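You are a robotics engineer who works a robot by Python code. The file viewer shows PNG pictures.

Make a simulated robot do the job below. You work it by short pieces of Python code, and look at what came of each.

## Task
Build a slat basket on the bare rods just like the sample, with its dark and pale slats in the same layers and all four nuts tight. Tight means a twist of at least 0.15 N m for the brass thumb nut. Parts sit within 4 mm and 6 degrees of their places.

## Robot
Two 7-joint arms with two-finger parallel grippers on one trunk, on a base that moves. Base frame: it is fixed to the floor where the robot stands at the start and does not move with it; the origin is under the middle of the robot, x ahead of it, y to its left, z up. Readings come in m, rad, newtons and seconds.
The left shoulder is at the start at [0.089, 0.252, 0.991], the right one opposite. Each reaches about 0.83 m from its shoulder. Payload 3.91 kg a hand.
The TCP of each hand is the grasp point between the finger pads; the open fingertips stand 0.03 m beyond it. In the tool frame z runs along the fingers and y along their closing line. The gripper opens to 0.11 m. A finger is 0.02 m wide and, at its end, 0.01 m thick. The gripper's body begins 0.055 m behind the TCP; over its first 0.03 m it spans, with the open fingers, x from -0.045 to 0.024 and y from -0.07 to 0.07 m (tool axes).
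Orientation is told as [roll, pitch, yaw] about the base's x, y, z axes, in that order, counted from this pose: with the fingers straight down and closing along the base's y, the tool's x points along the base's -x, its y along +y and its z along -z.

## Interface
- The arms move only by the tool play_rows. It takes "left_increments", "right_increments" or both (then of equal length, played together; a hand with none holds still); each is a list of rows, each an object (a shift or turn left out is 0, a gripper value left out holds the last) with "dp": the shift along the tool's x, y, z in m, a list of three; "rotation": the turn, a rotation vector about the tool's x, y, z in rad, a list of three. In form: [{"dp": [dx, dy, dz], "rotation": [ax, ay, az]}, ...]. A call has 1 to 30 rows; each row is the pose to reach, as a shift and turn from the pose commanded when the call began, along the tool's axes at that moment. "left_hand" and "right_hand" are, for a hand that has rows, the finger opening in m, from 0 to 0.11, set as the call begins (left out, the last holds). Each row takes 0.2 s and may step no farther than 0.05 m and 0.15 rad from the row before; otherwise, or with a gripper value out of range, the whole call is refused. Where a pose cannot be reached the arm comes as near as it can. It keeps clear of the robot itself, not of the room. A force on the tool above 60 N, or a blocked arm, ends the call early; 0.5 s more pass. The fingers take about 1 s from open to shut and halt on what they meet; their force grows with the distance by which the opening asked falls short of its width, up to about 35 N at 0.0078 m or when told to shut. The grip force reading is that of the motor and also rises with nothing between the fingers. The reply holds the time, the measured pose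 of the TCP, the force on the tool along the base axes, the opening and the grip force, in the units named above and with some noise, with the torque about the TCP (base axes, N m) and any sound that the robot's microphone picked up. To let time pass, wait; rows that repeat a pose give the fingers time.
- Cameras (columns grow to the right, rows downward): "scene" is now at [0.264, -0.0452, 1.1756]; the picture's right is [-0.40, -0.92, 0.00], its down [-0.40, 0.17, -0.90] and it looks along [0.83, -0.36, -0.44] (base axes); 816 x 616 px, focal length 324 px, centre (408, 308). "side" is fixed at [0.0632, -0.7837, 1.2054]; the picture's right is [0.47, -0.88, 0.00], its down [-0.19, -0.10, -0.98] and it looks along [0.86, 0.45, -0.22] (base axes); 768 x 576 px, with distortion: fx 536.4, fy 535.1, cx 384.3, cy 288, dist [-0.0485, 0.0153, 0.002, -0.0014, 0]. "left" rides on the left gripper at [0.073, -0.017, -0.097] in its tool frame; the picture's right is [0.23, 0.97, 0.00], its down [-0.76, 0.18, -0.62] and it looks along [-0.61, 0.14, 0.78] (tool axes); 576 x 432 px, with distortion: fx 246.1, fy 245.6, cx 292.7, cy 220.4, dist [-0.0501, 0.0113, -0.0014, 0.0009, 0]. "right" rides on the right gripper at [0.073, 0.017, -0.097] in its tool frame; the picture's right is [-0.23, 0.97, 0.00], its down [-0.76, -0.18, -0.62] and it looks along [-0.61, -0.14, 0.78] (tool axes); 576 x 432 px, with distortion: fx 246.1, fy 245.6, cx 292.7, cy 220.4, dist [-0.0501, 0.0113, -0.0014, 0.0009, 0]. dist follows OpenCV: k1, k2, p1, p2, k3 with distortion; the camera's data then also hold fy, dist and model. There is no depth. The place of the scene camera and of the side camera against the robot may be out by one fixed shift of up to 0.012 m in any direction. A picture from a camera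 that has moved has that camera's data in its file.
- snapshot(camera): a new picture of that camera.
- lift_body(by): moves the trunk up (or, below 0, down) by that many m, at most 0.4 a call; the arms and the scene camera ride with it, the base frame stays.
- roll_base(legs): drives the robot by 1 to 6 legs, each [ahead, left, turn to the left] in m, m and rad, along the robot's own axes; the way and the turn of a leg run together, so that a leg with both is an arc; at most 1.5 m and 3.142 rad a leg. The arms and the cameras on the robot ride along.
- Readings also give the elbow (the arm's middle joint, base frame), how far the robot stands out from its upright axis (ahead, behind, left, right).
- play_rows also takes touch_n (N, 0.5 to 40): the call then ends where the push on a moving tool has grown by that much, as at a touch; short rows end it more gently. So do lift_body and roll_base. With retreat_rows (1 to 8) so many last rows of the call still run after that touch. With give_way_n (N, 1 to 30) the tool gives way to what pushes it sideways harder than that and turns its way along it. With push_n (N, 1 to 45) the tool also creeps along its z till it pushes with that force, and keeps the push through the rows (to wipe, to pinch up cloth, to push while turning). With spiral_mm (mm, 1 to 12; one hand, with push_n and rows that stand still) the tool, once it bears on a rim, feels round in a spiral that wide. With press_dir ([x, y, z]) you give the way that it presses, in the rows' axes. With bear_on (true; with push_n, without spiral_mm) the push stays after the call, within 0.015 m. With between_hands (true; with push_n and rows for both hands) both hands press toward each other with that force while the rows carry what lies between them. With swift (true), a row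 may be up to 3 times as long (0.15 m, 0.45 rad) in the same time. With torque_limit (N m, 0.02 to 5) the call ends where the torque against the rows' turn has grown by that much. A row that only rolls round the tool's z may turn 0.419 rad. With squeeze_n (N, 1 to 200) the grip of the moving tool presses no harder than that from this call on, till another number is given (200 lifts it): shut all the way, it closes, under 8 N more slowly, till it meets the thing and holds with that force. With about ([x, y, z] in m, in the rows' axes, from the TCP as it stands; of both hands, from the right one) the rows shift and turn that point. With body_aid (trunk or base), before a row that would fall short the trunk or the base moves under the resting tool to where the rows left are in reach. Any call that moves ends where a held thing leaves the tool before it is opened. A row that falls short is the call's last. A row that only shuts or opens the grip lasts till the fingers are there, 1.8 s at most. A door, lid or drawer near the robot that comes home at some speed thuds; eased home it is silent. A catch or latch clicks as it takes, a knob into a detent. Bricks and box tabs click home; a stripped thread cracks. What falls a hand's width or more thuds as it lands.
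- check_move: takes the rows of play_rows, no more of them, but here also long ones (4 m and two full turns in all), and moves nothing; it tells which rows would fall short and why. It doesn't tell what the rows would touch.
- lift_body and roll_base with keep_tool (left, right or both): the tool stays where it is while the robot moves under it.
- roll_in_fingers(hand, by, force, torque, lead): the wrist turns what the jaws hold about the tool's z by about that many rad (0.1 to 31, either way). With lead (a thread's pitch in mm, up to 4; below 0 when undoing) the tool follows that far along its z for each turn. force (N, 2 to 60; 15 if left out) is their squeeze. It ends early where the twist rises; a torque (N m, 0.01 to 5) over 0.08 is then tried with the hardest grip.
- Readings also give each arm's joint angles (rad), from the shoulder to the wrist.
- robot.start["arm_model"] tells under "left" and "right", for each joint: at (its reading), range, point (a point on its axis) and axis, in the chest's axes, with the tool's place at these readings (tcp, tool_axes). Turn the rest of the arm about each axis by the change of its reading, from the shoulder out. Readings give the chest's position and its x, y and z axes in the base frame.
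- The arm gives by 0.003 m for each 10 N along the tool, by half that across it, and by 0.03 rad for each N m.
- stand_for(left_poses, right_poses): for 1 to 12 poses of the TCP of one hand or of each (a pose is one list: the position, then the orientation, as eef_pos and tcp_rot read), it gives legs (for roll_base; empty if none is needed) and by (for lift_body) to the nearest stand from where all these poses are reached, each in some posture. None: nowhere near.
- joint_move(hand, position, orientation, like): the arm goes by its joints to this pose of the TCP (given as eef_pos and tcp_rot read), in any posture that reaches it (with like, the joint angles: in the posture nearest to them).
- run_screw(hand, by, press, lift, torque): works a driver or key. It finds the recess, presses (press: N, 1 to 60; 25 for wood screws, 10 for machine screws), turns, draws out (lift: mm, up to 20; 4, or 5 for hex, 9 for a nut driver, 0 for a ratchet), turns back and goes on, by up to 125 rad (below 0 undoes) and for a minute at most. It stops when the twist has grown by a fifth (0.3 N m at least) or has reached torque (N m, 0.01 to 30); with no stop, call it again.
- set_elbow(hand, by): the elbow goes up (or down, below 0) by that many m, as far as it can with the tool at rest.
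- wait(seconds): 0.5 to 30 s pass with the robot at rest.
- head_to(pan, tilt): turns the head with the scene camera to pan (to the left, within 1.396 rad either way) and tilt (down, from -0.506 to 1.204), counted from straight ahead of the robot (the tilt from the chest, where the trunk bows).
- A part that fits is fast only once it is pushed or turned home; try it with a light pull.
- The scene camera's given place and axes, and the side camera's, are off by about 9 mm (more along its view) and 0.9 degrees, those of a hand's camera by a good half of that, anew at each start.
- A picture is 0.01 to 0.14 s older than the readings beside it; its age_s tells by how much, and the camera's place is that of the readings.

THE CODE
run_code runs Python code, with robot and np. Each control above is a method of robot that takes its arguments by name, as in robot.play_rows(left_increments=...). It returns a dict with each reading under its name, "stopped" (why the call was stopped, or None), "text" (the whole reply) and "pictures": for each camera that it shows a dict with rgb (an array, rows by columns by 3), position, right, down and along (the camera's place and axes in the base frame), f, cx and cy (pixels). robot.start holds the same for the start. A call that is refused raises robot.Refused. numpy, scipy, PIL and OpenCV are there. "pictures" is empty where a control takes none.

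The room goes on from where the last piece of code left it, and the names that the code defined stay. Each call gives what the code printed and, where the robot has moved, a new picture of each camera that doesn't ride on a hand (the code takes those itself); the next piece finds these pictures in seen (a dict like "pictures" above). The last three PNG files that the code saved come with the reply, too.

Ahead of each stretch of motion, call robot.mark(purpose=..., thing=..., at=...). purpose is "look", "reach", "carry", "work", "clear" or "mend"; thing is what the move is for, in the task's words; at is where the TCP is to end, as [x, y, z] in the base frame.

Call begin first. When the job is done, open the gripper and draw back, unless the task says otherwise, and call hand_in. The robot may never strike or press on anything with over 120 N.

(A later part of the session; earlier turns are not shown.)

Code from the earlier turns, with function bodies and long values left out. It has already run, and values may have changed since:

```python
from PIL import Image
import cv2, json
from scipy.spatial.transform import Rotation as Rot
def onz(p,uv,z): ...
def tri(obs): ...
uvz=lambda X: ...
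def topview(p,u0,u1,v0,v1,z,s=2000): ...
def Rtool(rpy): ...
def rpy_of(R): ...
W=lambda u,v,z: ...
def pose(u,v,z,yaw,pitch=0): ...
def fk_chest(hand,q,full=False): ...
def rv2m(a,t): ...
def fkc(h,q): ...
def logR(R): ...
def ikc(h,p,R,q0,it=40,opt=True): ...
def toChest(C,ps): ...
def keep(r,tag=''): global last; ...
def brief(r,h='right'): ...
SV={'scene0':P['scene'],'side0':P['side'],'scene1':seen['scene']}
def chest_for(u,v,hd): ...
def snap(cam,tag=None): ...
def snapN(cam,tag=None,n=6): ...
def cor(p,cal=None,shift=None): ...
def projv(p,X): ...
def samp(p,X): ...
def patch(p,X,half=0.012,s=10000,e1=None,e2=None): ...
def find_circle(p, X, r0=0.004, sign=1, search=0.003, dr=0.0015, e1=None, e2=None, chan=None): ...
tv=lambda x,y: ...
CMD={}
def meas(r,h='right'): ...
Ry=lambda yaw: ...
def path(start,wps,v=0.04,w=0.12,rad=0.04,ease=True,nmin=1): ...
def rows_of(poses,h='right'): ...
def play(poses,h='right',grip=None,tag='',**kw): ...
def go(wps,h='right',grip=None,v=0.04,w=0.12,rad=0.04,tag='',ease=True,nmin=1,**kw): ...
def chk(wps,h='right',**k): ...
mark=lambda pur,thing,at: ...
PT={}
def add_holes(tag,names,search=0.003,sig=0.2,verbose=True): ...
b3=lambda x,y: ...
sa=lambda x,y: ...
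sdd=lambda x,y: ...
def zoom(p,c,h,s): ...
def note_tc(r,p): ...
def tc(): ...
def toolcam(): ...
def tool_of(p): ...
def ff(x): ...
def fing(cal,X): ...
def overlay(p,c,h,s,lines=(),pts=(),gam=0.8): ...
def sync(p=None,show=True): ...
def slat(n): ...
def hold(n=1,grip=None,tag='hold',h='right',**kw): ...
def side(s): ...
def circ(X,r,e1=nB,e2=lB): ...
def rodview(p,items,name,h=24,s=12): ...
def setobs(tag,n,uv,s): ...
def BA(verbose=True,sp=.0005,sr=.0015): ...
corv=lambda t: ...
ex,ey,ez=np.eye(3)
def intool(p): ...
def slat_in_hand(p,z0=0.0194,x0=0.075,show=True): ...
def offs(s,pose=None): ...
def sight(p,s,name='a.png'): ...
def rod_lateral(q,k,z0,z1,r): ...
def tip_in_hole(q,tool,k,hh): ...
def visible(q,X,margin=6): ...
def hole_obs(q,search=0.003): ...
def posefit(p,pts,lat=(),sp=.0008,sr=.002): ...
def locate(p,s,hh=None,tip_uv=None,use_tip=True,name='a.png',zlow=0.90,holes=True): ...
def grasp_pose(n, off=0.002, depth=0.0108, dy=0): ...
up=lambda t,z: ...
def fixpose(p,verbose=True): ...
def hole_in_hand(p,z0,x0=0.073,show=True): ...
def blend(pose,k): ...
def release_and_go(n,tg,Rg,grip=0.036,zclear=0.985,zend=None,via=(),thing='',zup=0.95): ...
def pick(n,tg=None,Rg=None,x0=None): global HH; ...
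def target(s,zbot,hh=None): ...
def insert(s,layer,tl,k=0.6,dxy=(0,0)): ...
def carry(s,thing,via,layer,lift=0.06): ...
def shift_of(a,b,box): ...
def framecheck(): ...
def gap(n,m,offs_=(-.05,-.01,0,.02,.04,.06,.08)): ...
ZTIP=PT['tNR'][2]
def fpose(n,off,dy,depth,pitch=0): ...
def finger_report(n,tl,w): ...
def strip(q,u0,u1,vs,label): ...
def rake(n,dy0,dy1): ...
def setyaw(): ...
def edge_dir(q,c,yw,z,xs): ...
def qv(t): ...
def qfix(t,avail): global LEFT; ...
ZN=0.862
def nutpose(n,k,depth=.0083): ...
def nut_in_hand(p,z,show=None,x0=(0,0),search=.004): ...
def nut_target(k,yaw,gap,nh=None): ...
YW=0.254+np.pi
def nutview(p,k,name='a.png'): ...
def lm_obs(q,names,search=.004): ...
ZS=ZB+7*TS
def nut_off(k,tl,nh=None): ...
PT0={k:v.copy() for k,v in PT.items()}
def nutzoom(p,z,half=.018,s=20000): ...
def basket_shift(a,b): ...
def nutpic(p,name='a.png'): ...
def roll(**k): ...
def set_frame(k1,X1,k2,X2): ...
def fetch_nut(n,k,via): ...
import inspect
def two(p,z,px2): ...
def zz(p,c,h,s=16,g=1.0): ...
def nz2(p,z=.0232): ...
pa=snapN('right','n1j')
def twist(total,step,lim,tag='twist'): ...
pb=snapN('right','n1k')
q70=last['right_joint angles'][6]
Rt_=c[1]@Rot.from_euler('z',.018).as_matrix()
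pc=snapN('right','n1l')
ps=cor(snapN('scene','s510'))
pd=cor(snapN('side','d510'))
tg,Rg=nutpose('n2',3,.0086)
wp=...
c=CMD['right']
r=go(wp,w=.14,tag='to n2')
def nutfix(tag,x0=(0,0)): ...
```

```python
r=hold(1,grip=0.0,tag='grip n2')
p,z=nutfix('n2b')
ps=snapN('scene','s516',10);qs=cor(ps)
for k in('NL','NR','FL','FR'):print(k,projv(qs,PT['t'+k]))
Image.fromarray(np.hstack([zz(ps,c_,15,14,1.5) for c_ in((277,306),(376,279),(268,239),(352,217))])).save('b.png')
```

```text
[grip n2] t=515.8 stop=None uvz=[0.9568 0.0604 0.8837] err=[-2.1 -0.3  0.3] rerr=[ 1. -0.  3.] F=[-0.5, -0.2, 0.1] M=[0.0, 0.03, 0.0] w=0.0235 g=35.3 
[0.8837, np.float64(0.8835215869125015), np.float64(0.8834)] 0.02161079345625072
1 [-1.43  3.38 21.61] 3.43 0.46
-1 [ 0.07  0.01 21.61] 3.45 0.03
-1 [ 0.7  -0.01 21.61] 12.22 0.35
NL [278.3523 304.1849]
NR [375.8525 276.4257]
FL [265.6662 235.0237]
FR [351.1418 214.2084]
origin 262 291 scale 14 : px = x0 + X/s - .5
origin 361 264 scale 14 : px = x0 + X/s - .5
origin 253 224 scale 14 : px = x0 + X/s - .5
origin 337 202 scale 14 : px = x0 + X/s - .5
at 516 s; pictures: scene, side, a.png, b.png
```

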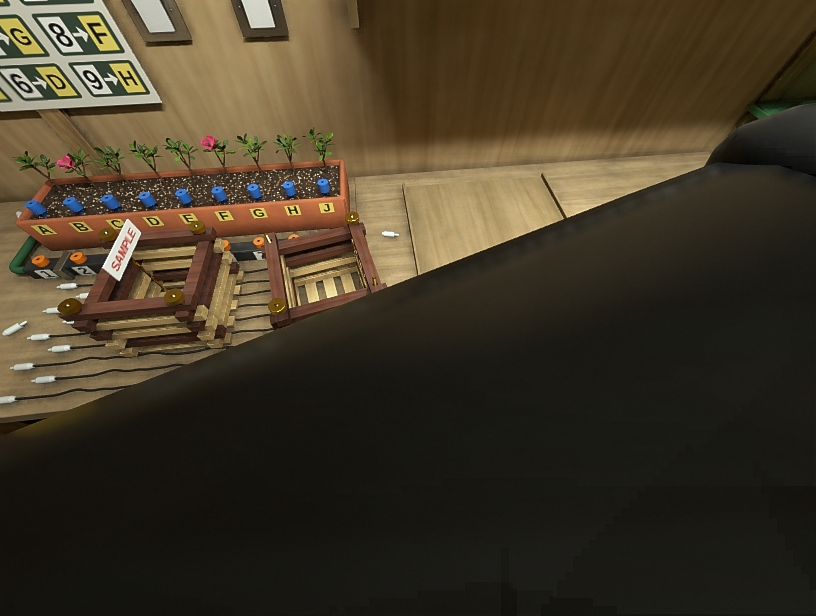

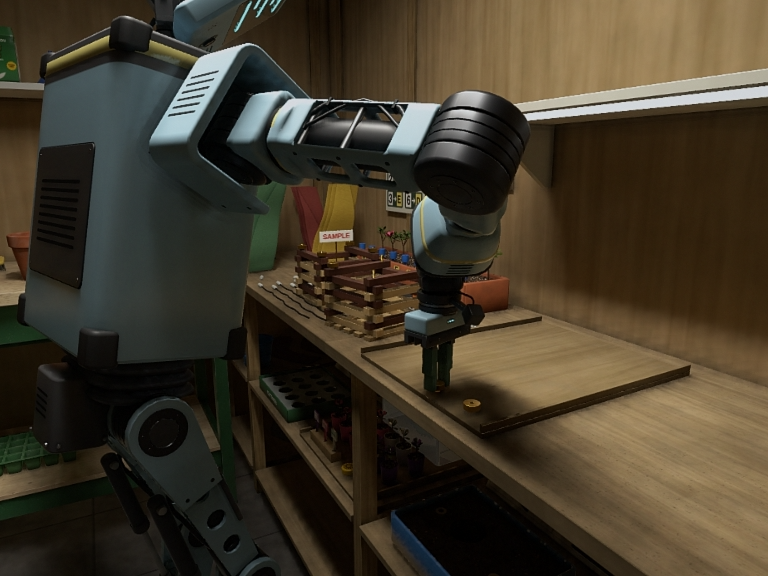

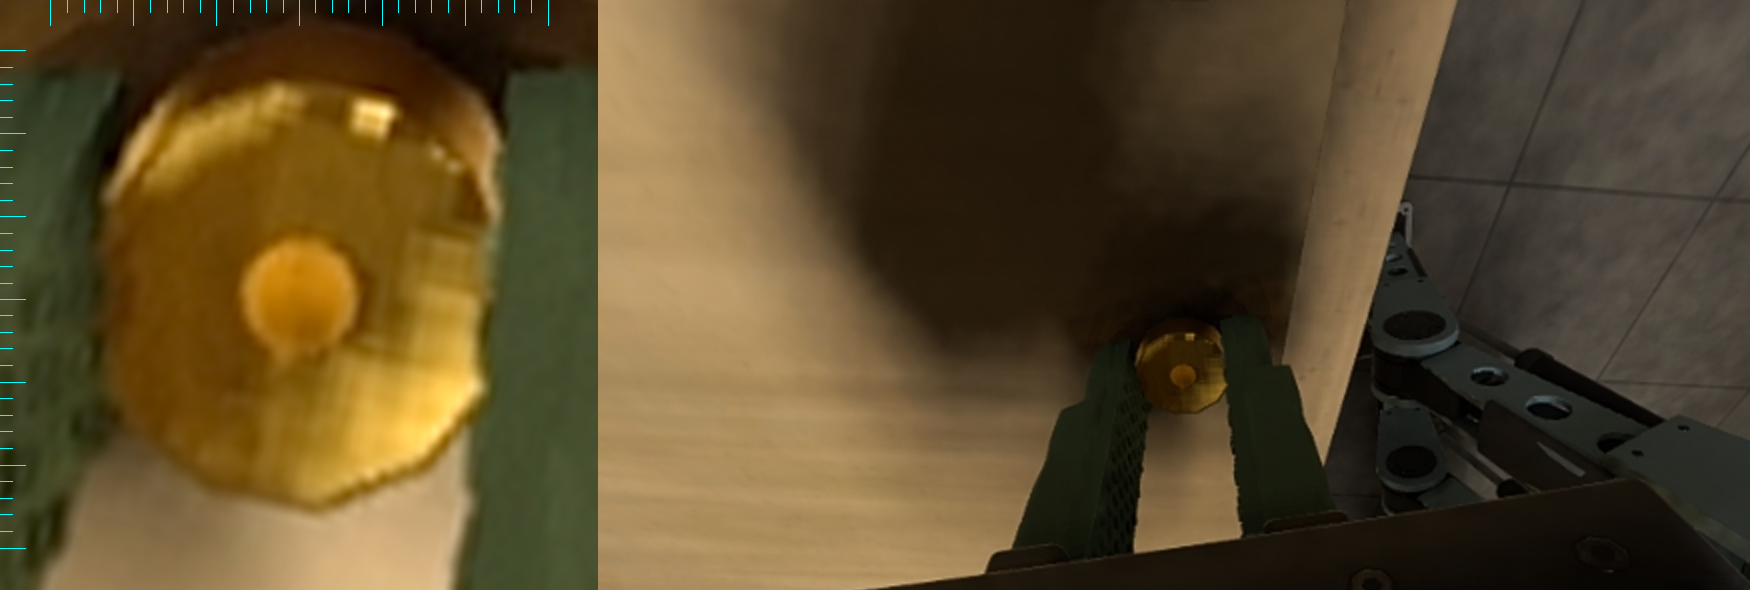

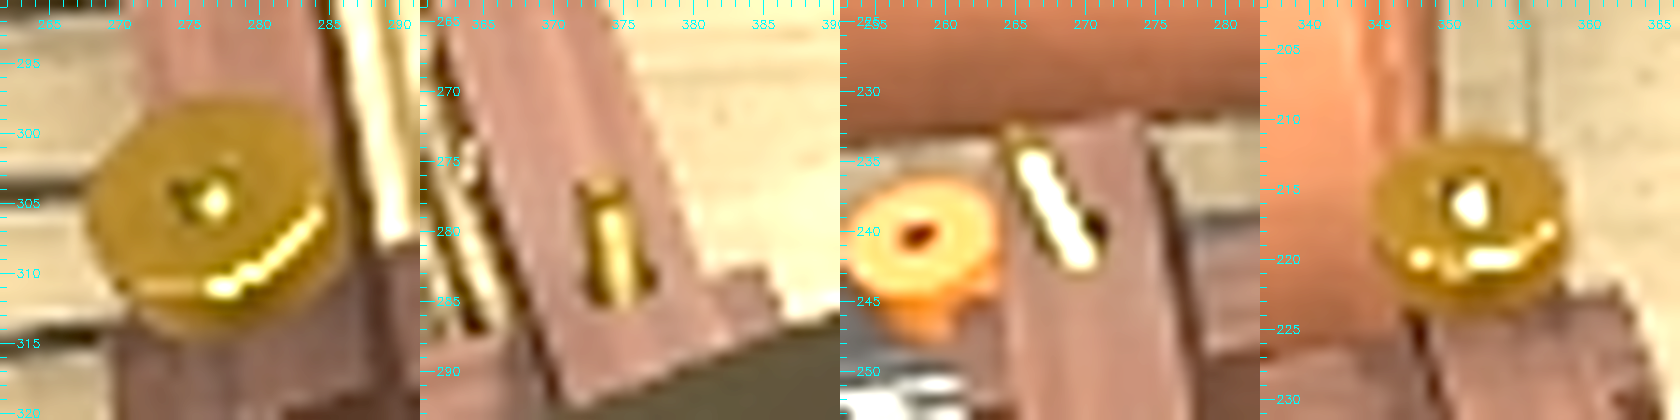

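```python
NH=np.array([.0001,0,.0216])
obs={'NL':(275.2,303.0),'NR':(373.6,277.0),'FL':(264.8,233.3),'FR':(351.0,214.2)}
off={'NL':(-1,-.8),'NR':(-.5,-.3),'FL':(-.9,-.7),'FR':(-.5,-.4)}
def rigid(obs,off,qs):
    A=np.array([PT0['t'+k][:2] for k in obs]);B=np.array([onz(qs,np.array(obs[k])-np.array(off[k]),ZTIP)[:2] for k in obs])
    a=A-A.mean(0);b=B-B.mean(0);an=np.arctan2((a[:,0]*b[:,1]-a[:,1]*b[:,0]).sum(),(a*b).sum());Rz=np.array([[np.cos(an),-np.sin(an)],[np.sin(an),np.cos(an)]])
    F=a@Rz.T+B.mean(0);print('res mm',((F-B)*1e3).round(1));return {k:np.r_[F[i],ZTIP] for i,k in enumerate(obs)}
N_=rigid(obs,off,qs)
for k in N_:print(k,(uvz(N_[k]-PT['t'+k])*1e3).round(1))
set_frame('NL',N_['NL'],'FR',N_['FR'])
c=CMD['right']
tgt,Rt=nut_target('FL',YW,.028)
wp=[(up(c[0],.91),c[1],.02),(W(1.0,.14,.98),Ry(2.15),.05),(W(1.05,.30,1.062),Ry(2.75),.06),(tgt,Rt)]
chk(wp,w=.14)
```

```text
res mm [[ 0.4 -0.1]
 [-0.3 -0. ]
 [-0.3  0.2]
 [ 0.2  0. ]]
NL [1.5 3.3 0. ]
NR [-1.6  2.6  0. ]
FL [ 2.2  0.2 -0. ]
FR [-1.  -0.5  0. ]
frame turned -3.14 {'NR': array([1.0048, 0.3718]), 'NL': array([0.9751, 0.5188]), 'FR': array([1.1518, 0.4015]), 'FL': array([1.1221, 0.5486])}
every row is in reach
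at 516 s; pictures: scene, side
```

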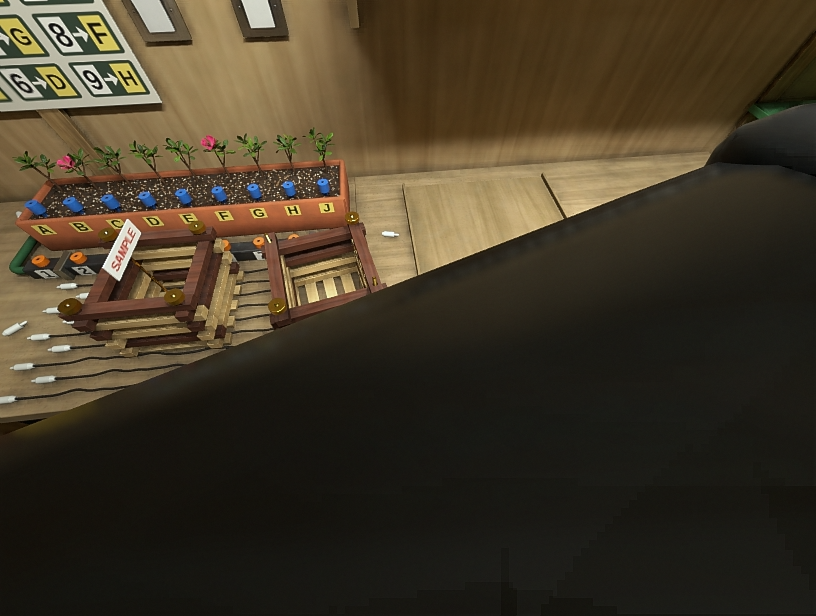

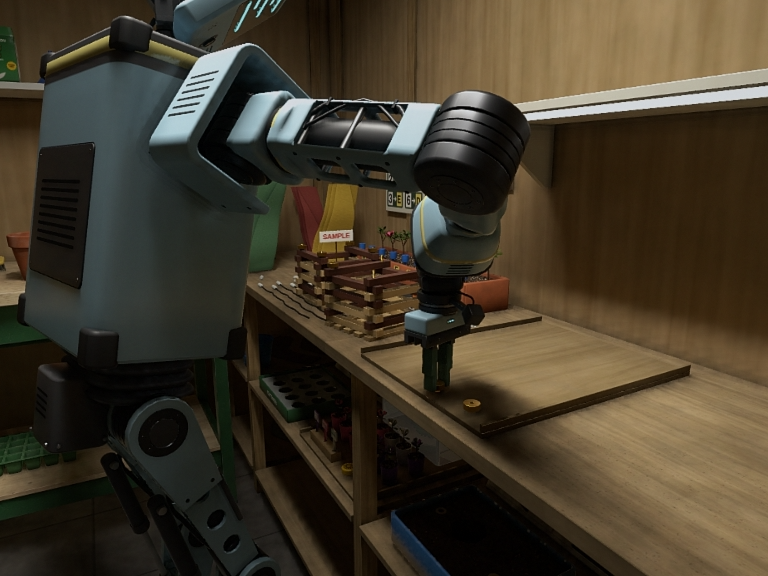

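```python
mark('carry','brass thumb nut',tgt)
r=go(wp,w=.14,tag='n2 to FL');brief(r);print(uvz(np.array(r['right_elbow'])))
p=snapN('right','n2c');nutview(p,'FL');nut_off('FL',tool_of(p));nut_off('FL',meas(r))
q=cor(p)
cs=[projv(q,up(PT['t'+k],ZTIP-.006)) for k in('FL','FR','NL','NR')];print(cs)
Image.fromarray(np.hstack([zz(p,c_,16,14,1.4) for c_ in cs if 16<c_[0]<560 and 16<c_[1]<416])).save('b.png')
```

```text
[n2 to FL] t=519.7 stop=None uvz=[1.1218 0.5495 1.0573] err=[-0.2  0.9  0.4] rerr=[ 0.  0. -1.] F=[0.5, 0.3, -0.2] M=[-0.02, -0.04, -0.01] w=0.0234 g=34.8 
t 519.7 stop: None | uvz [1.1218 0.5495 1.0573] rot [0.    0.    2.816] F [0.5, 0.3, -0.2] M [-0.02, -0.04, -0.01] w 0.0234 34.8 q [1.71, -0.051, -1.417, 0.848, 1.421, -1.649, -2.187]
[0.987  0.2721 1.2278]
(264, 121)
  hub - rod tip uvz mm [-2.8  1.1 28.1] | actual-cmd [-2.7  1.2  0.1] [-3.1  2.9  1.4]
  hub - rod tip uvz mm [-0.2  0.9 28.4] | actual-cmd [-0.2  0.9  0.4] [ 0.   0.  -0.6]
[array([294.4176, 148.1698]), array([527.1237, 111.2373]), array([318.6866, 282.3637]), array([466.4083, 265.6562])]
origin 278 132 scale 14 : px = x0 + X/s - .5
origin 511 95 scale 14 : px = x0 + X/s - .5
origin 302 266 scale 14 : px = x0 + X/s - .5
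origin 450 249 scale 14 : px = x0 + X/s - .5
at 520 s; pictures: scene, side, a.png, b.png
```

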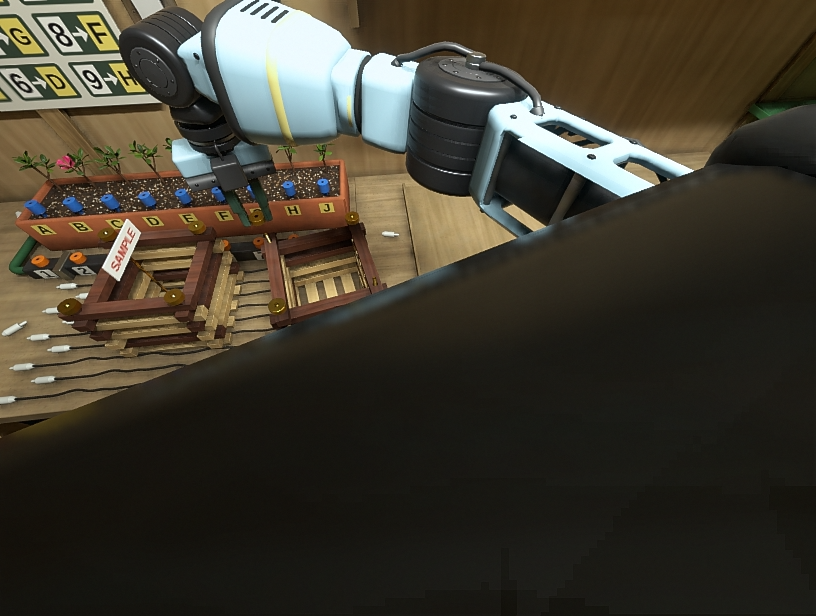

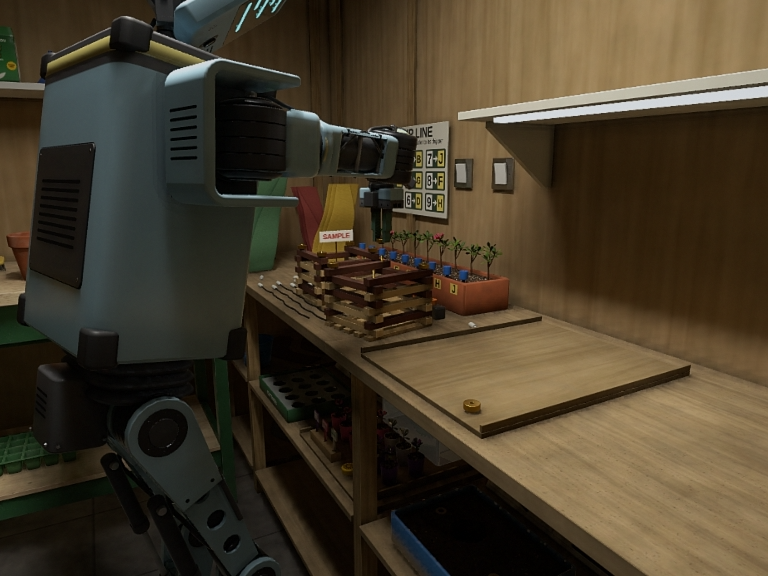

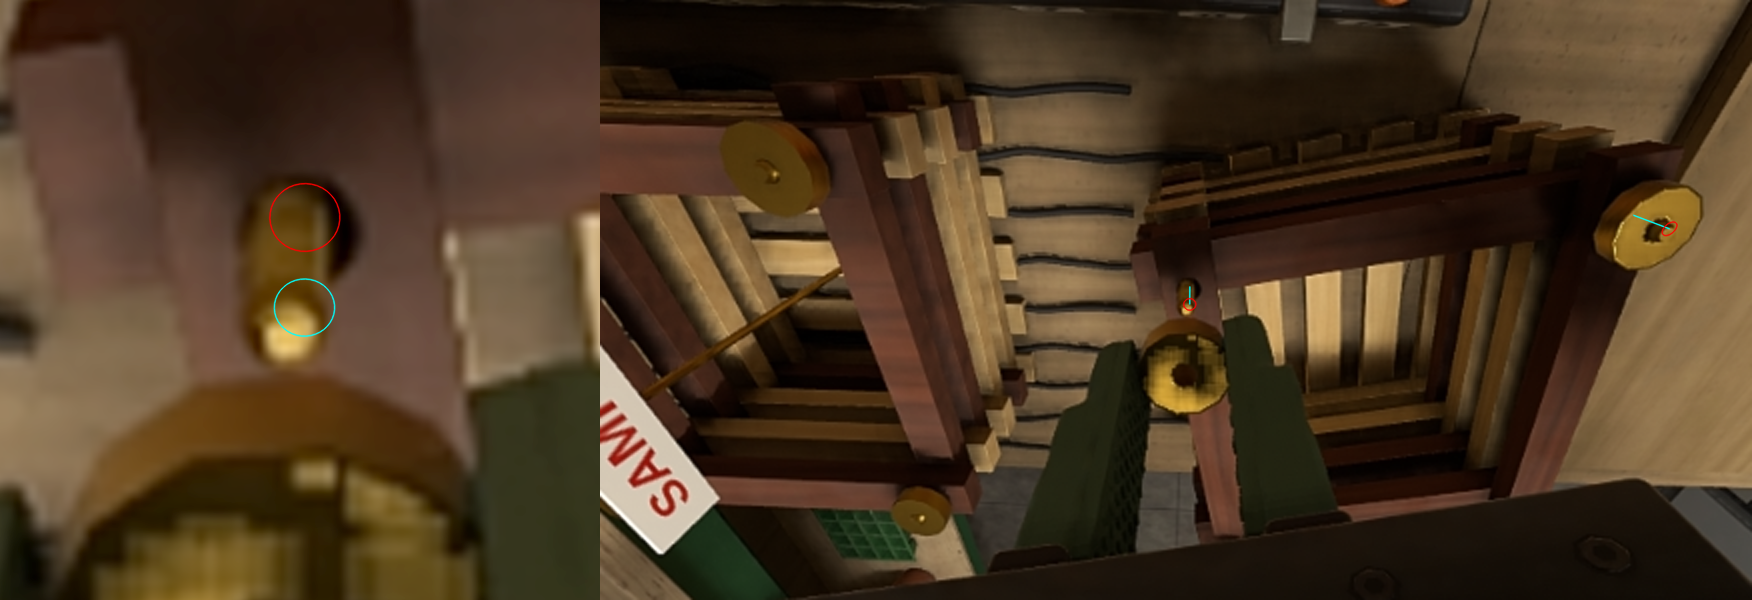

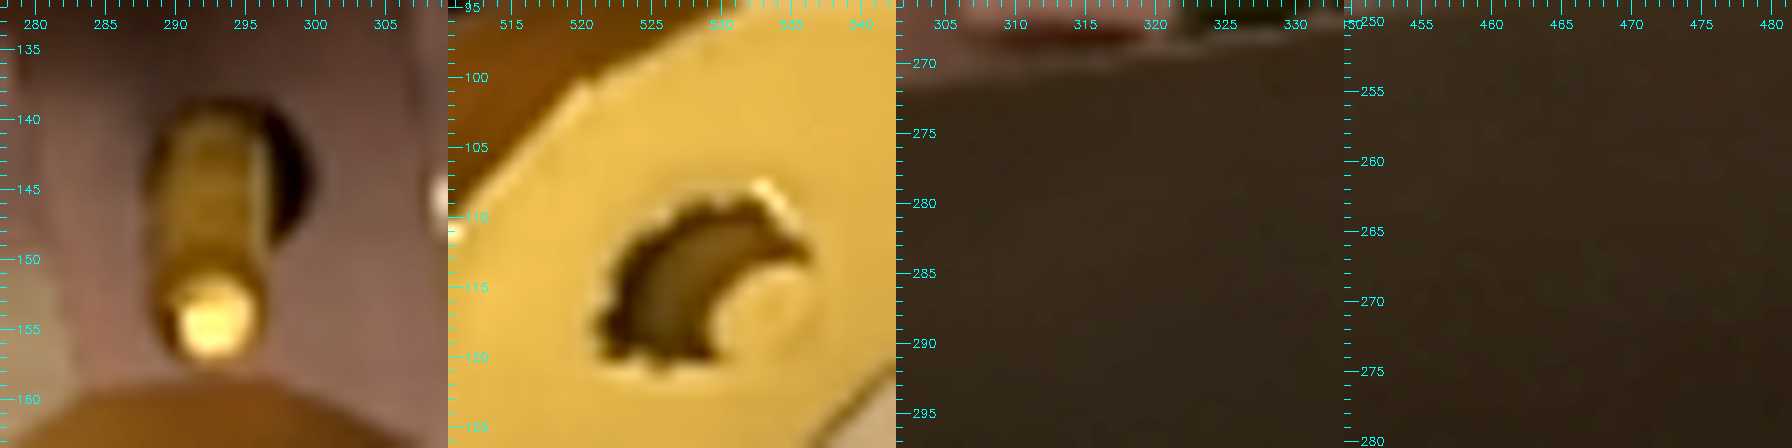

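```python
pts=[(up(PT['tFL'],ZS),np.array([292.6,143.8]),.8),(PT['tFL'],np.array([292.6,154.3]),.3),(PT['tFR'],np.array([533.3,117.0]),.5)]
for sp in(.002,.004):
    q2,tl,sol=posefit(p,pts,sp=sp)
    print((uvz(sol.x[:3])*1e3).round(1),(sol.x[3:]*1e3).round(1),sol.fun[6:].round(1));nut_off('FL',tl)
ps=snapN('scene','sFL',10);qs=cor(ps)
X=tl[0]+tl[1]@NH
print(projv(qs,X),projv(qs,PT['tFL']))
Image.fromarray(zz(ps,(261,226),22,16,1.2)).save('a.png')
```

```text
[ 1.2 -1.2 -1.5] [ 0.4 -0.1  0.9] [ 0.2  1.6  0.  -0.1 -0.1 -0.5]
  hub - rod tip uvz mm [-1.7 -0.1 26.5] | actual-cmd [-1.6  0.  -1.4] [-2.7  3.   2.3]
[ 1.2 -1.2 -1.6] [ 0.4 -0.   0.9] [ 0.2  1.6 -0.  -0.1 -0.1 -0.5]
  hub - rod tip uvz mm [-1.7 -0.1 26.5] | actual-cmd [-1.6  0.  -1.5] [-2.8  3.1  2.3]
[256.5114 216.8884] [265.7129 234.1634]
origin 239 204 scale 16 : px = x0 + X/s - .5
at 520 s; pictures: a.png
```

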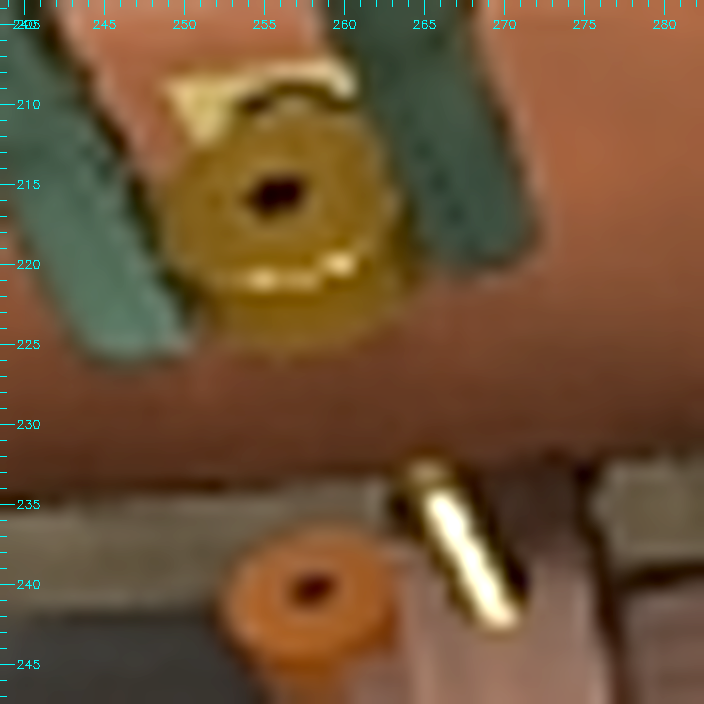

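```python
blend(tl,0.8)
t1,R1=nut_target('FL',YW,.012);t2,_=nut_target('FL',YW,-.015)
mark('carry','brass thumb nut',t2)
r=go([(t1,R1,.006),(t2,R1)],v=.005,ease=False,touch_n=2.5,tag='n2 on rod');brief(r)
p=snapN('right','n2d');nutpic(p);nut_off('FL',meas(r))
```

```text
[n2 on rod] t=521.8 stop=stopped in row 8 (right hand): the force on the tool changed by as much as was asked; the commanded pose now lies on the row's line, as far along as the tool got uvz=[1.1228 0.547  1.0294] err=[ 0.8 -1.5 15.5] rerr=[ 2. -1. -1.] F=[0.1, 0.2, 0.5] M=[0.01, -0.01, 0.05] w=0.0234 g=35.1 
t 521.8 stop: stopped in row 8 (right hand): the force on the tool changed by as much as was asked; the commanded pose now lies on the row's line, as far along as the tool got | uvz [1.1228 0.547  1.0294] rot [-0.002  0.     2.816] F [0.1, 0.2, 0.5] M [0.01, -0.01, 0.05] w 0.0234 35.1 q [1.677, -0.044, -1.459, 0.85, 1.426, -1.597, -2.187]
  hub - rod tip uvz mm [ 0.8 -1.5  0.5] | actual-cmd [0. 0. 0.] [0. 0. 0.]
at 522 s; pictures: scene, side, a.png
```

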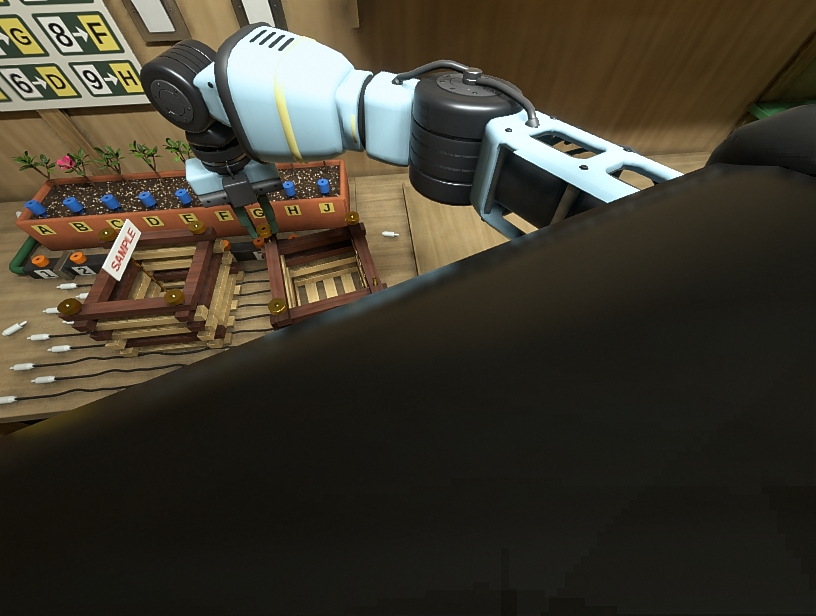

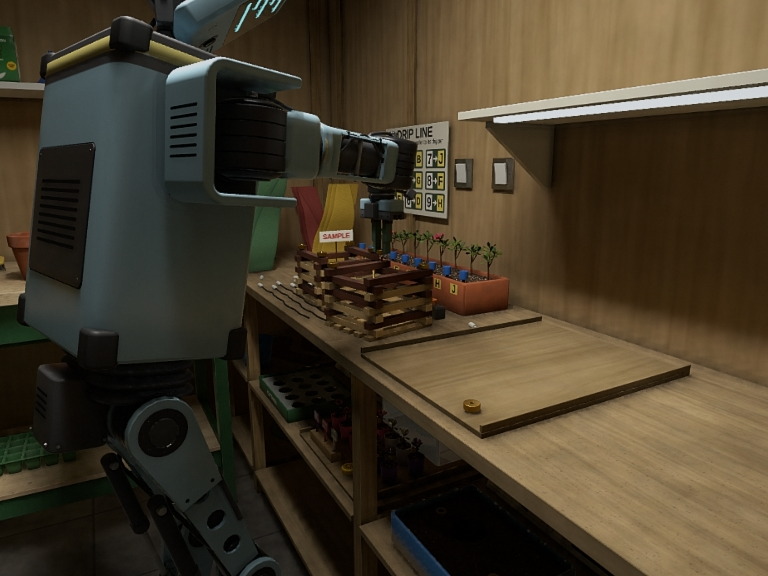

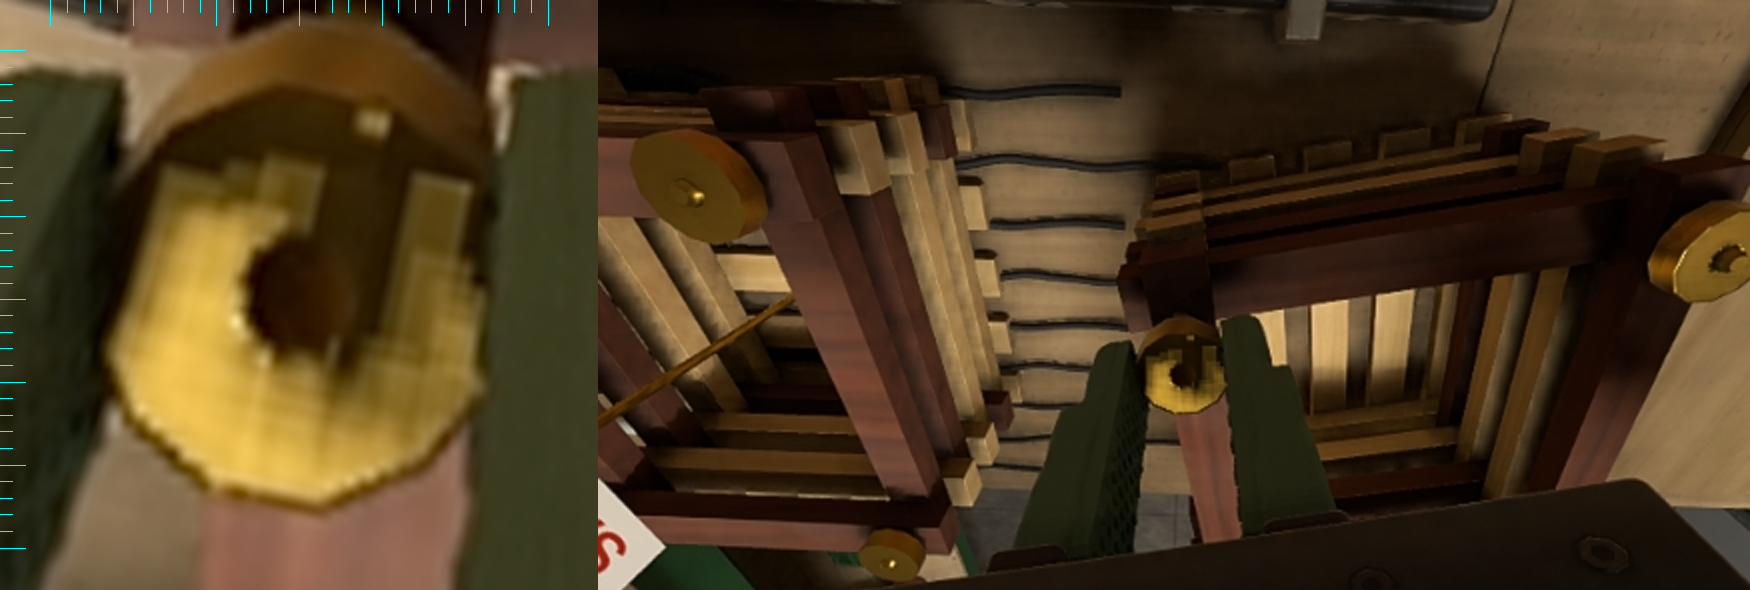

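```python
p0=SV['n2c'];q0=q2;tl0=tl
Image.fromarray(np.vstack([np.hstack([zz(p0,c_,14,16,1.4) for c_ in((84,86),(160,258),(530,115))]),np.hstack([zz(p,c_,14,16,1.4) for c_ in((45,96),(146,281),(561,128))])])).save('a.png')
ps=snapN('scene','sFL2',10)
Image.fromarray(zz(ps,(264,232),20,16,1.2)).save('b.png')
print(uvz(tool_of(p)[0]-tool_of(p0)[0])*1e3)
```

```text
origin 70 72 scale 16 : px = x0 + X/s - .5
origin 146 244 scale 16 : px = x0 + X/s - .5
origin 516 101 scale 16 : px = x0 + X/s - .5
origin 31 82 scale 16 : px = x0 + X/s - .5
origin 132 267 scale 16 : px = x0 + X/s - .5
origin 547 114 scale 16 : px = x0 + X/s - .5
origin 244 212 scale 16 : px = x0 + X/s - .5
[  0.167   -2.5657 -26.3836]
at 522 s; pictures: a.png, b.png
```

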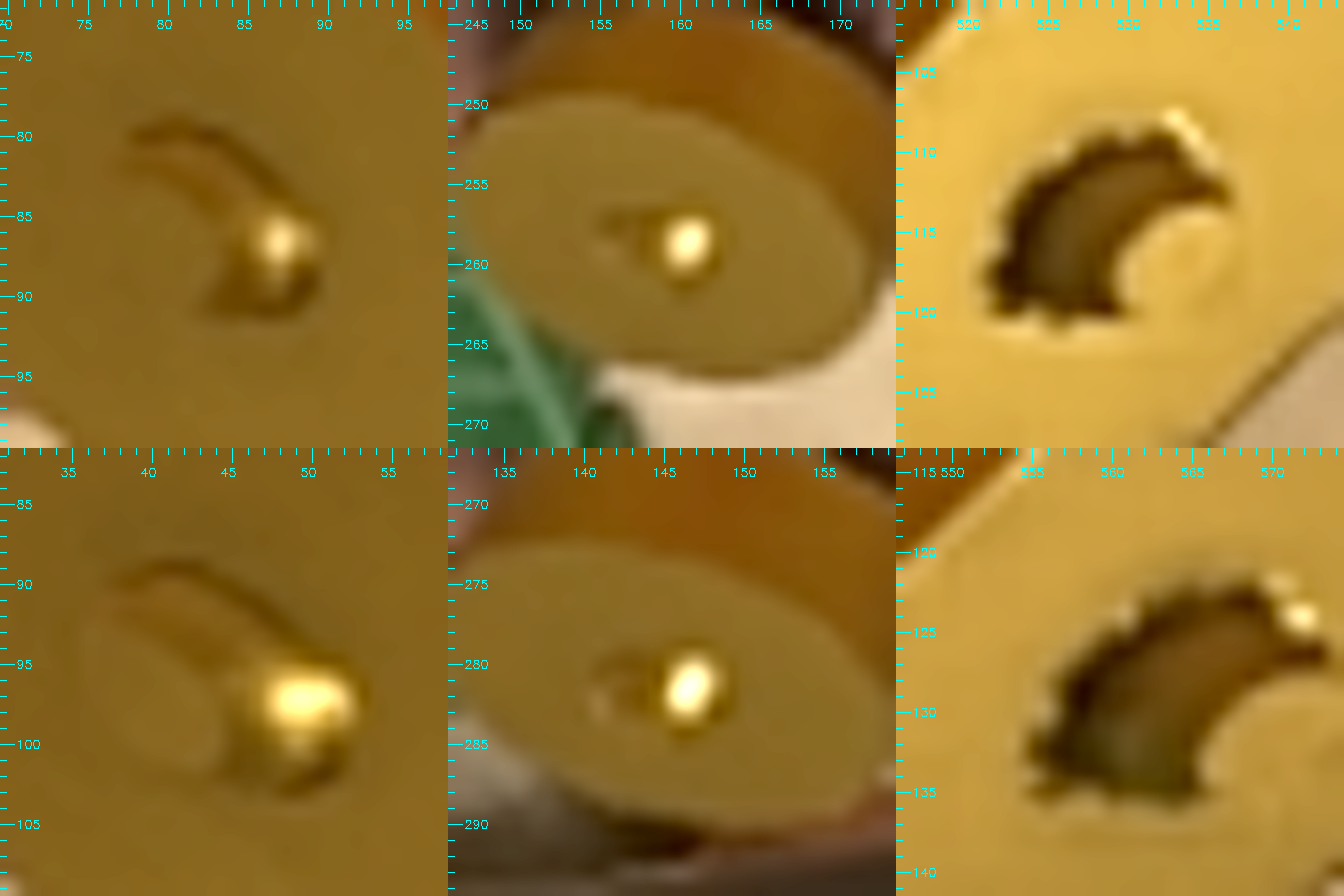

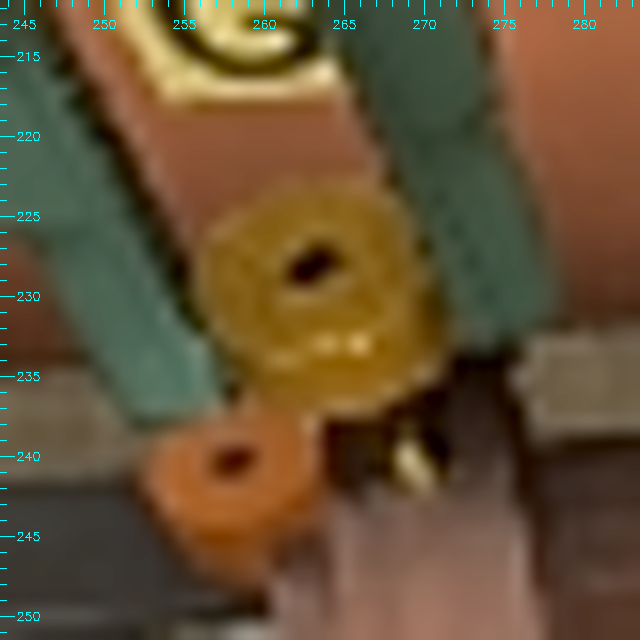

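```python
A=onz(q0,np.array([87.3,86.7]),ZTIP-.003);B=onz(q0,np.array([160.5,258.6]),ZTIP-.003)
print(uvz(A),uvz(B),np.linalg.norm(A-B))
pts=[(A,np.array([49.6,97.2]),.4),(B,np.array([146.5,281.5]),.3),(PT['tFR'],np.array([570.7,132.4]),.7)]
q2,tl,sol=posefit(p,pts,sp=.003)
print((uvz(sol.x[:3])*1e3).round(1),(sol.x[3:]*1e3).round(1),sol.fun[6:].round(1));nut_off('FL',tl)
qs=cor(ps);X=tl[0]+tl[1]@NH;print(projv(qs,X),projv(qs,up(PT['tFL'],X[2])))
```

```text
[1.1609 0.6707 0.9913] [1.0125 0.6727 0.9913] 0.14834053618490076
[ 1.   0.2 -2.4] [ 0.1 -0.3  2.6] [-0.   0.4 -0.  -0.1  0.1 -0.7]
  hub - rod tip uvz mm [-1.7 -1.2 -0.7] | actual-cmd [-2.4  0.3 -1.2] [-3.1  2.4  2.8]
[263.6379 229.4747] [263.0047 228.8429]
at 522 s; pictures: none, as the robot has not moved
```

```python
c=CMD['right'];d=W(.0016,.0013,0)-W(0,0,0)
t1=c[0]+d+[0,0,.0008];t2=up(t1,c[0][2]-.0155)
mark('carry','brass thumb nut',t2)
poses=[(t1,c[1])]+[(t1+(t2-t1)*k/4,c[1]) for k in range(1,5)]
r=play(poses,touch_n=2.5,tag='n2 on rod');brief(r)
p=snapN('right','n2e');nutpic(p);nut_off('FL',meas(r))
```

```text
[n2 on rod] t=522.9 stop=stopped in row 3 (right hand): the force on the tool changed by as much as was asked; the commanded pose now lies on the row's line, as far along as the tool got uvz=[1.1241 0.5493 1.0289] err=[-0.2  1.  15. ] rerr=[0. 0. 0.] F=[-0.1, 0.3, -0.3] M=[0.02, -0.02, 0.02] w=0.0234 g=35.3 
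t 522.9 stop: stopped in row 3 (right hand): the force on the tool changed by as much as was asked; the commanded pose now lies on the row's line, as far along as the tool got | uvz [1.1241 0.5493 1.0289] rot [-0.002  0.     2.816] F [-0.1, 0.3, -0.3] M [0.02, -0.02, 0.02] w 0.0234 35.3 q [1.677, -0.058, -1.457, 0.822, 1.422, -1.595, -2.199]
  hub - rod tip uvz mm [ 2.1  0.9 -0. ] | actual-cmd [0. 0. 0.] [0. 0. 0.]
at 523 s; pictures: scene, side, a.png
```

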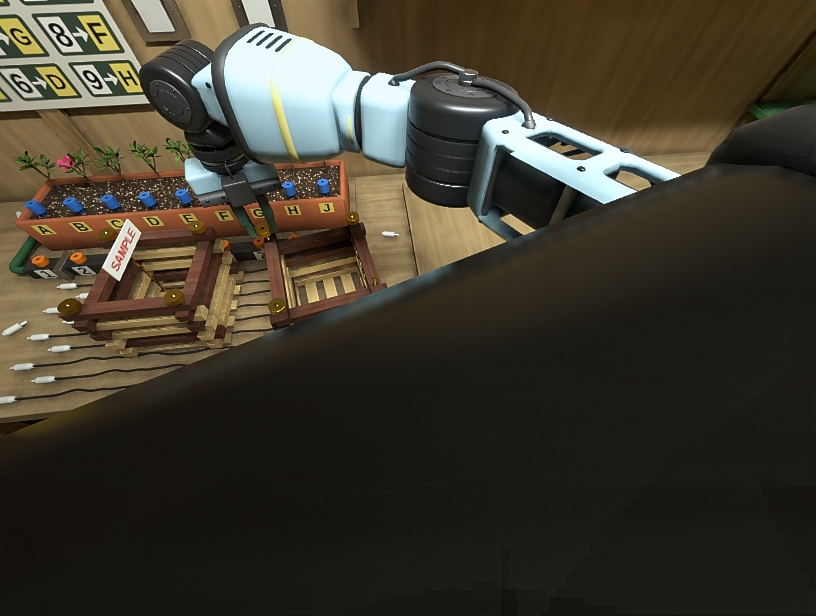

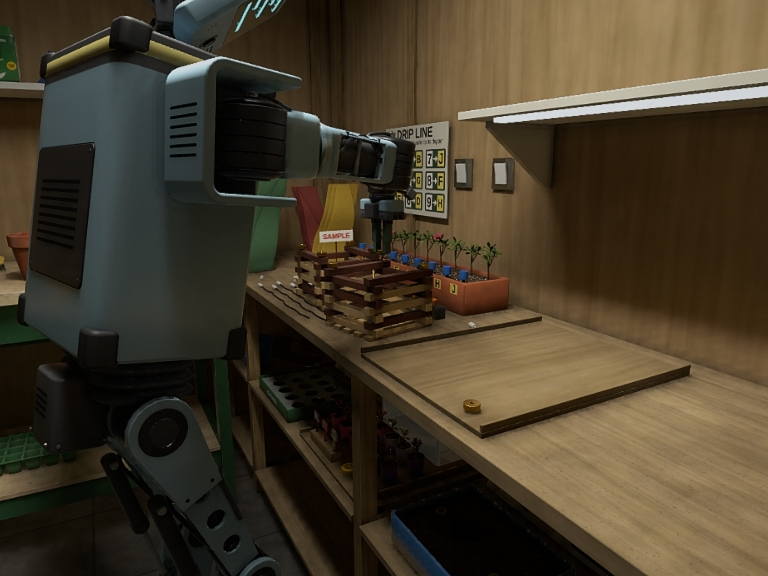

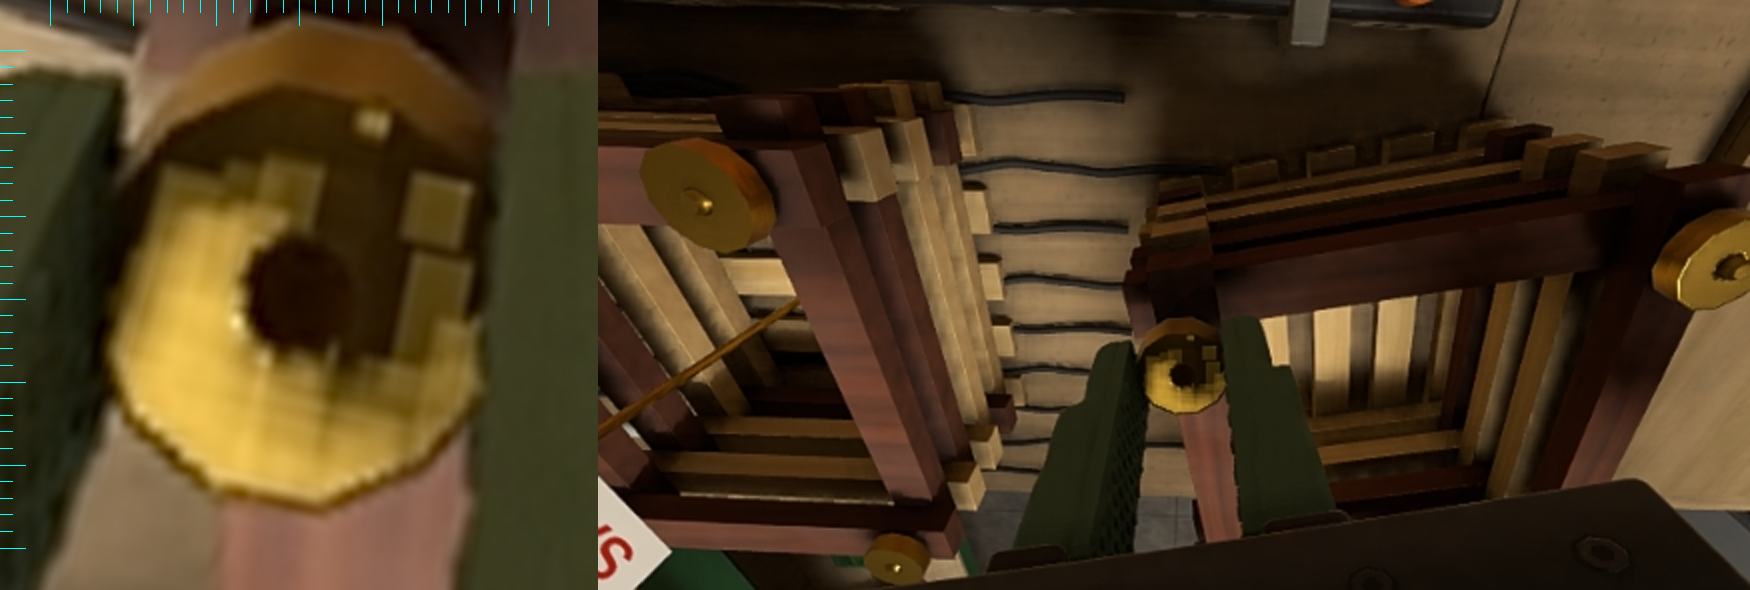

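```python
def spot(p,c,h=4):
    x0,y0=int(round(c[0]))-h,int(round(c[1]))-h
    g=p['rgb'][y0:y0+2*h+1,x0:x0+2*h+1].astype('f4').sum(2);w=np.maximum(g-(g.max()+np.median(g))/2,0);yy,xx=np.mgrid[:2*h+1,:2*h+1]
    return np.array([x0+(w*xx).sum()/w.sum(),y0+(w*yy).sum()/w.sum()])
for k,cs in(('n2c',((87,87),(160,258))),('n2d',((50,97),(146,281))),('n2e',((53,102),(149,283)))):print(k,[spot(SV[k],c_).round(2) for c_ in cs])
ps=snapN('scene','sFL3',10)
Image.fromarray(np.hstack([zz(p,c_,14,16,1.4) for c_ in((50,101),(149,283),(561,133))]+[zz(ps,(264,232),14,16,1.2)])).save('a.png')
```

```text
n2c [array([87.  , 86.57]), array([160.56, 258.56])]
n2d [array([49.53, 97.28]), array([146.54, 281.52])]
n2e [array([ 53.92, 101.5 ]), array([149.27, 283.48])]
origin 36 87 scale 16 : px = x0 + X/s - .5
origin 135 269 scale 16 : px = x0 + X/s - .5
origin 547 119 scale 16 : px = x0 + X/s - .5
origin 250 218 scale 16 : px = x0 + X/s - .5
at 523 s; pictures: a.png
```

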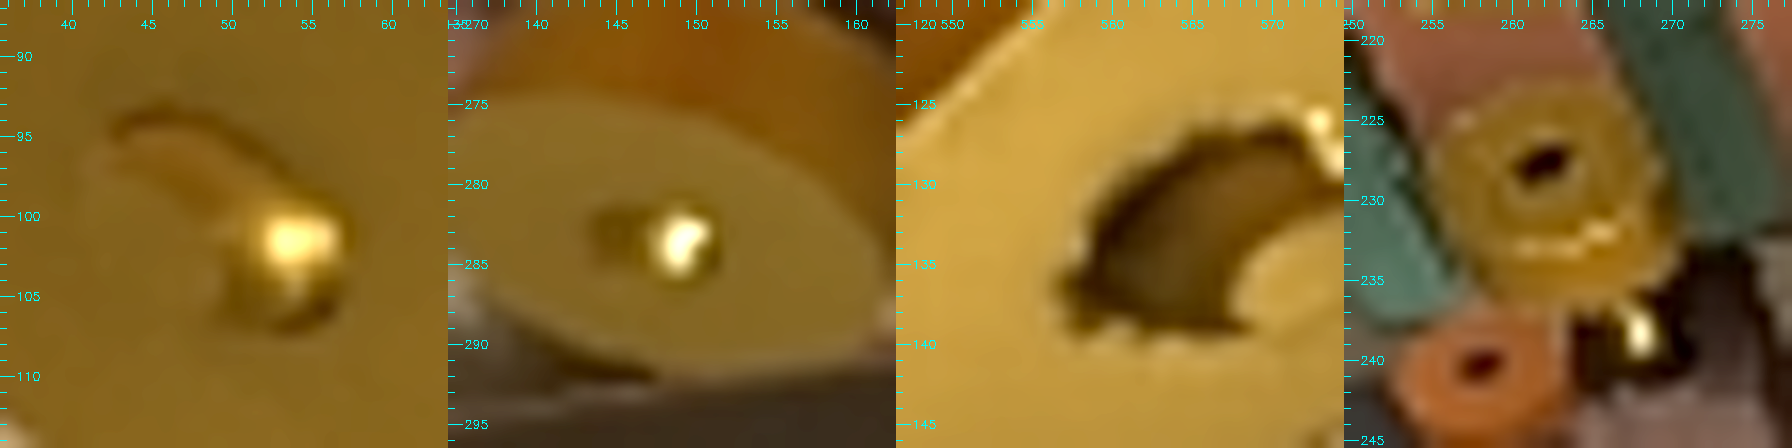

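```python
A=onz(q0,np.array([87.0,86.57]),ZTIP-.003);B=onz(q0,np.array([160.56,258.56]),ZTIP-.003)
for k,pp in(('n2d',[(49.53,97.28),(146.54,281.52),(570.7,132.4)]),('n2e',[(53.92,101.5),(149.27,283.48),(572.8,136.3)])):
    pts=[(A,np.array(pp[0]),.4),(B,np.array(pp[1]),.3),(PT['tFR'],np.array(pp[2]),.7)]
    q2,tl,sol=posefit(SV[k],pts,sp=.003)
    print((uvz(sol.x[:3])*1e3).round(1),(sol.x[3:]*1e3).round(1),sol.fun[6:].round(1));nut_off('FL',tl)
qs=cor(ps);X=tl[0]+tl[1]@NH;print(projv(qs,X),projv(qs,up(PT['tFL'],X[2])))
def sh(pa,pb,box):
    x0,y0,x1,y1=box;f=lambda p:cv2.GaussianBlur(np.log(p['rgb'].astype('f4').mean(2)+10),(0,0),.7)[y0:y1,x0:x1]
    M=np.eye(2,3,dtype='f4');cc,M=cv2.findTransformECC(f(pa),f(pb),M,cv2.MOTION_TRANSLATION,(3,100,1e-5),None,1);return M[:,2].round(2),round(cc,3)
for a,b in(('sFL','sFL2'),('sFL2','sFL3')):
    print(a,b,[sh(SV[a],SV[b],bx) for bx in((265,295,290,320),(340,205,365,230),(160,285,190,310),(360,262,386,290))])
Image.fromarray(np.hstack([zz(SV[k],(268,240),18,14,1.5) for k in('sFL','sFL2','sFL3')])).save('a.png')
Image.fromarray(np.hstack([zz(SV[k],(290,160),45,9,2.2) for k in('n2d','n2e')])).save('b.png')
```

```text
[ 1.   0.2 -2.4] [ 0.  -0.7  2.5] [-0.2  0.3  0.3 -0.1 -0.  -0.5]
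  hub - rod tip uvz mm [-1.6 -1.2 -0.7] | actual-cmd [-3.7 -2.  -0.7] [-3.   2.1  2.7]
[-0.9  0.6 -0.7] [0.7 0.1 1.9] [ 0.2  0.4 -0.3  0.1  0.1 -0.8]
  hub - rod tip uvz mm [ 0.1  0.7 -1.4] | actual-cmd [-1.9 -0.1 -1.3] [-2.9  1.7  1.9]
[262.7059 229.044 ] [263.1064 229.075 ]
sFL sFL2 [(array([ 0.19, -0.09], dtype=float32), 0.851), (array([ 0.02, -0.01], dtype=float32), 0.996), (array([ 0.07, -0.08], dtype=float32), 0.896), (array([0.01, 0.01], dtype=float32), 0.971)]
sFL2 sFL3 [(array([-0.13, -0.  ], dtype=float32), 0.92), (array([-0.13,  0.  ], dtype=float32), 0.974), (array([ 0.05, -0.  ], dtype=float32), 0.977), (array([-0.03,  0.06], dtype=float32), 0.95)]
origin 250 222 scale 14 : px = x0 + X/s - .5
origin 250 222 scale 14 : px = x0 + X/s - .5
origin 250 222 scale 14 : px = x0 + X/s - .5
origin 245 115 scale 9 : px = x0 + X/s - .5
origin 245 115 scale 9 : px = x0 + X/s - .5
at 523 s; pictures: a.png, b.png
```

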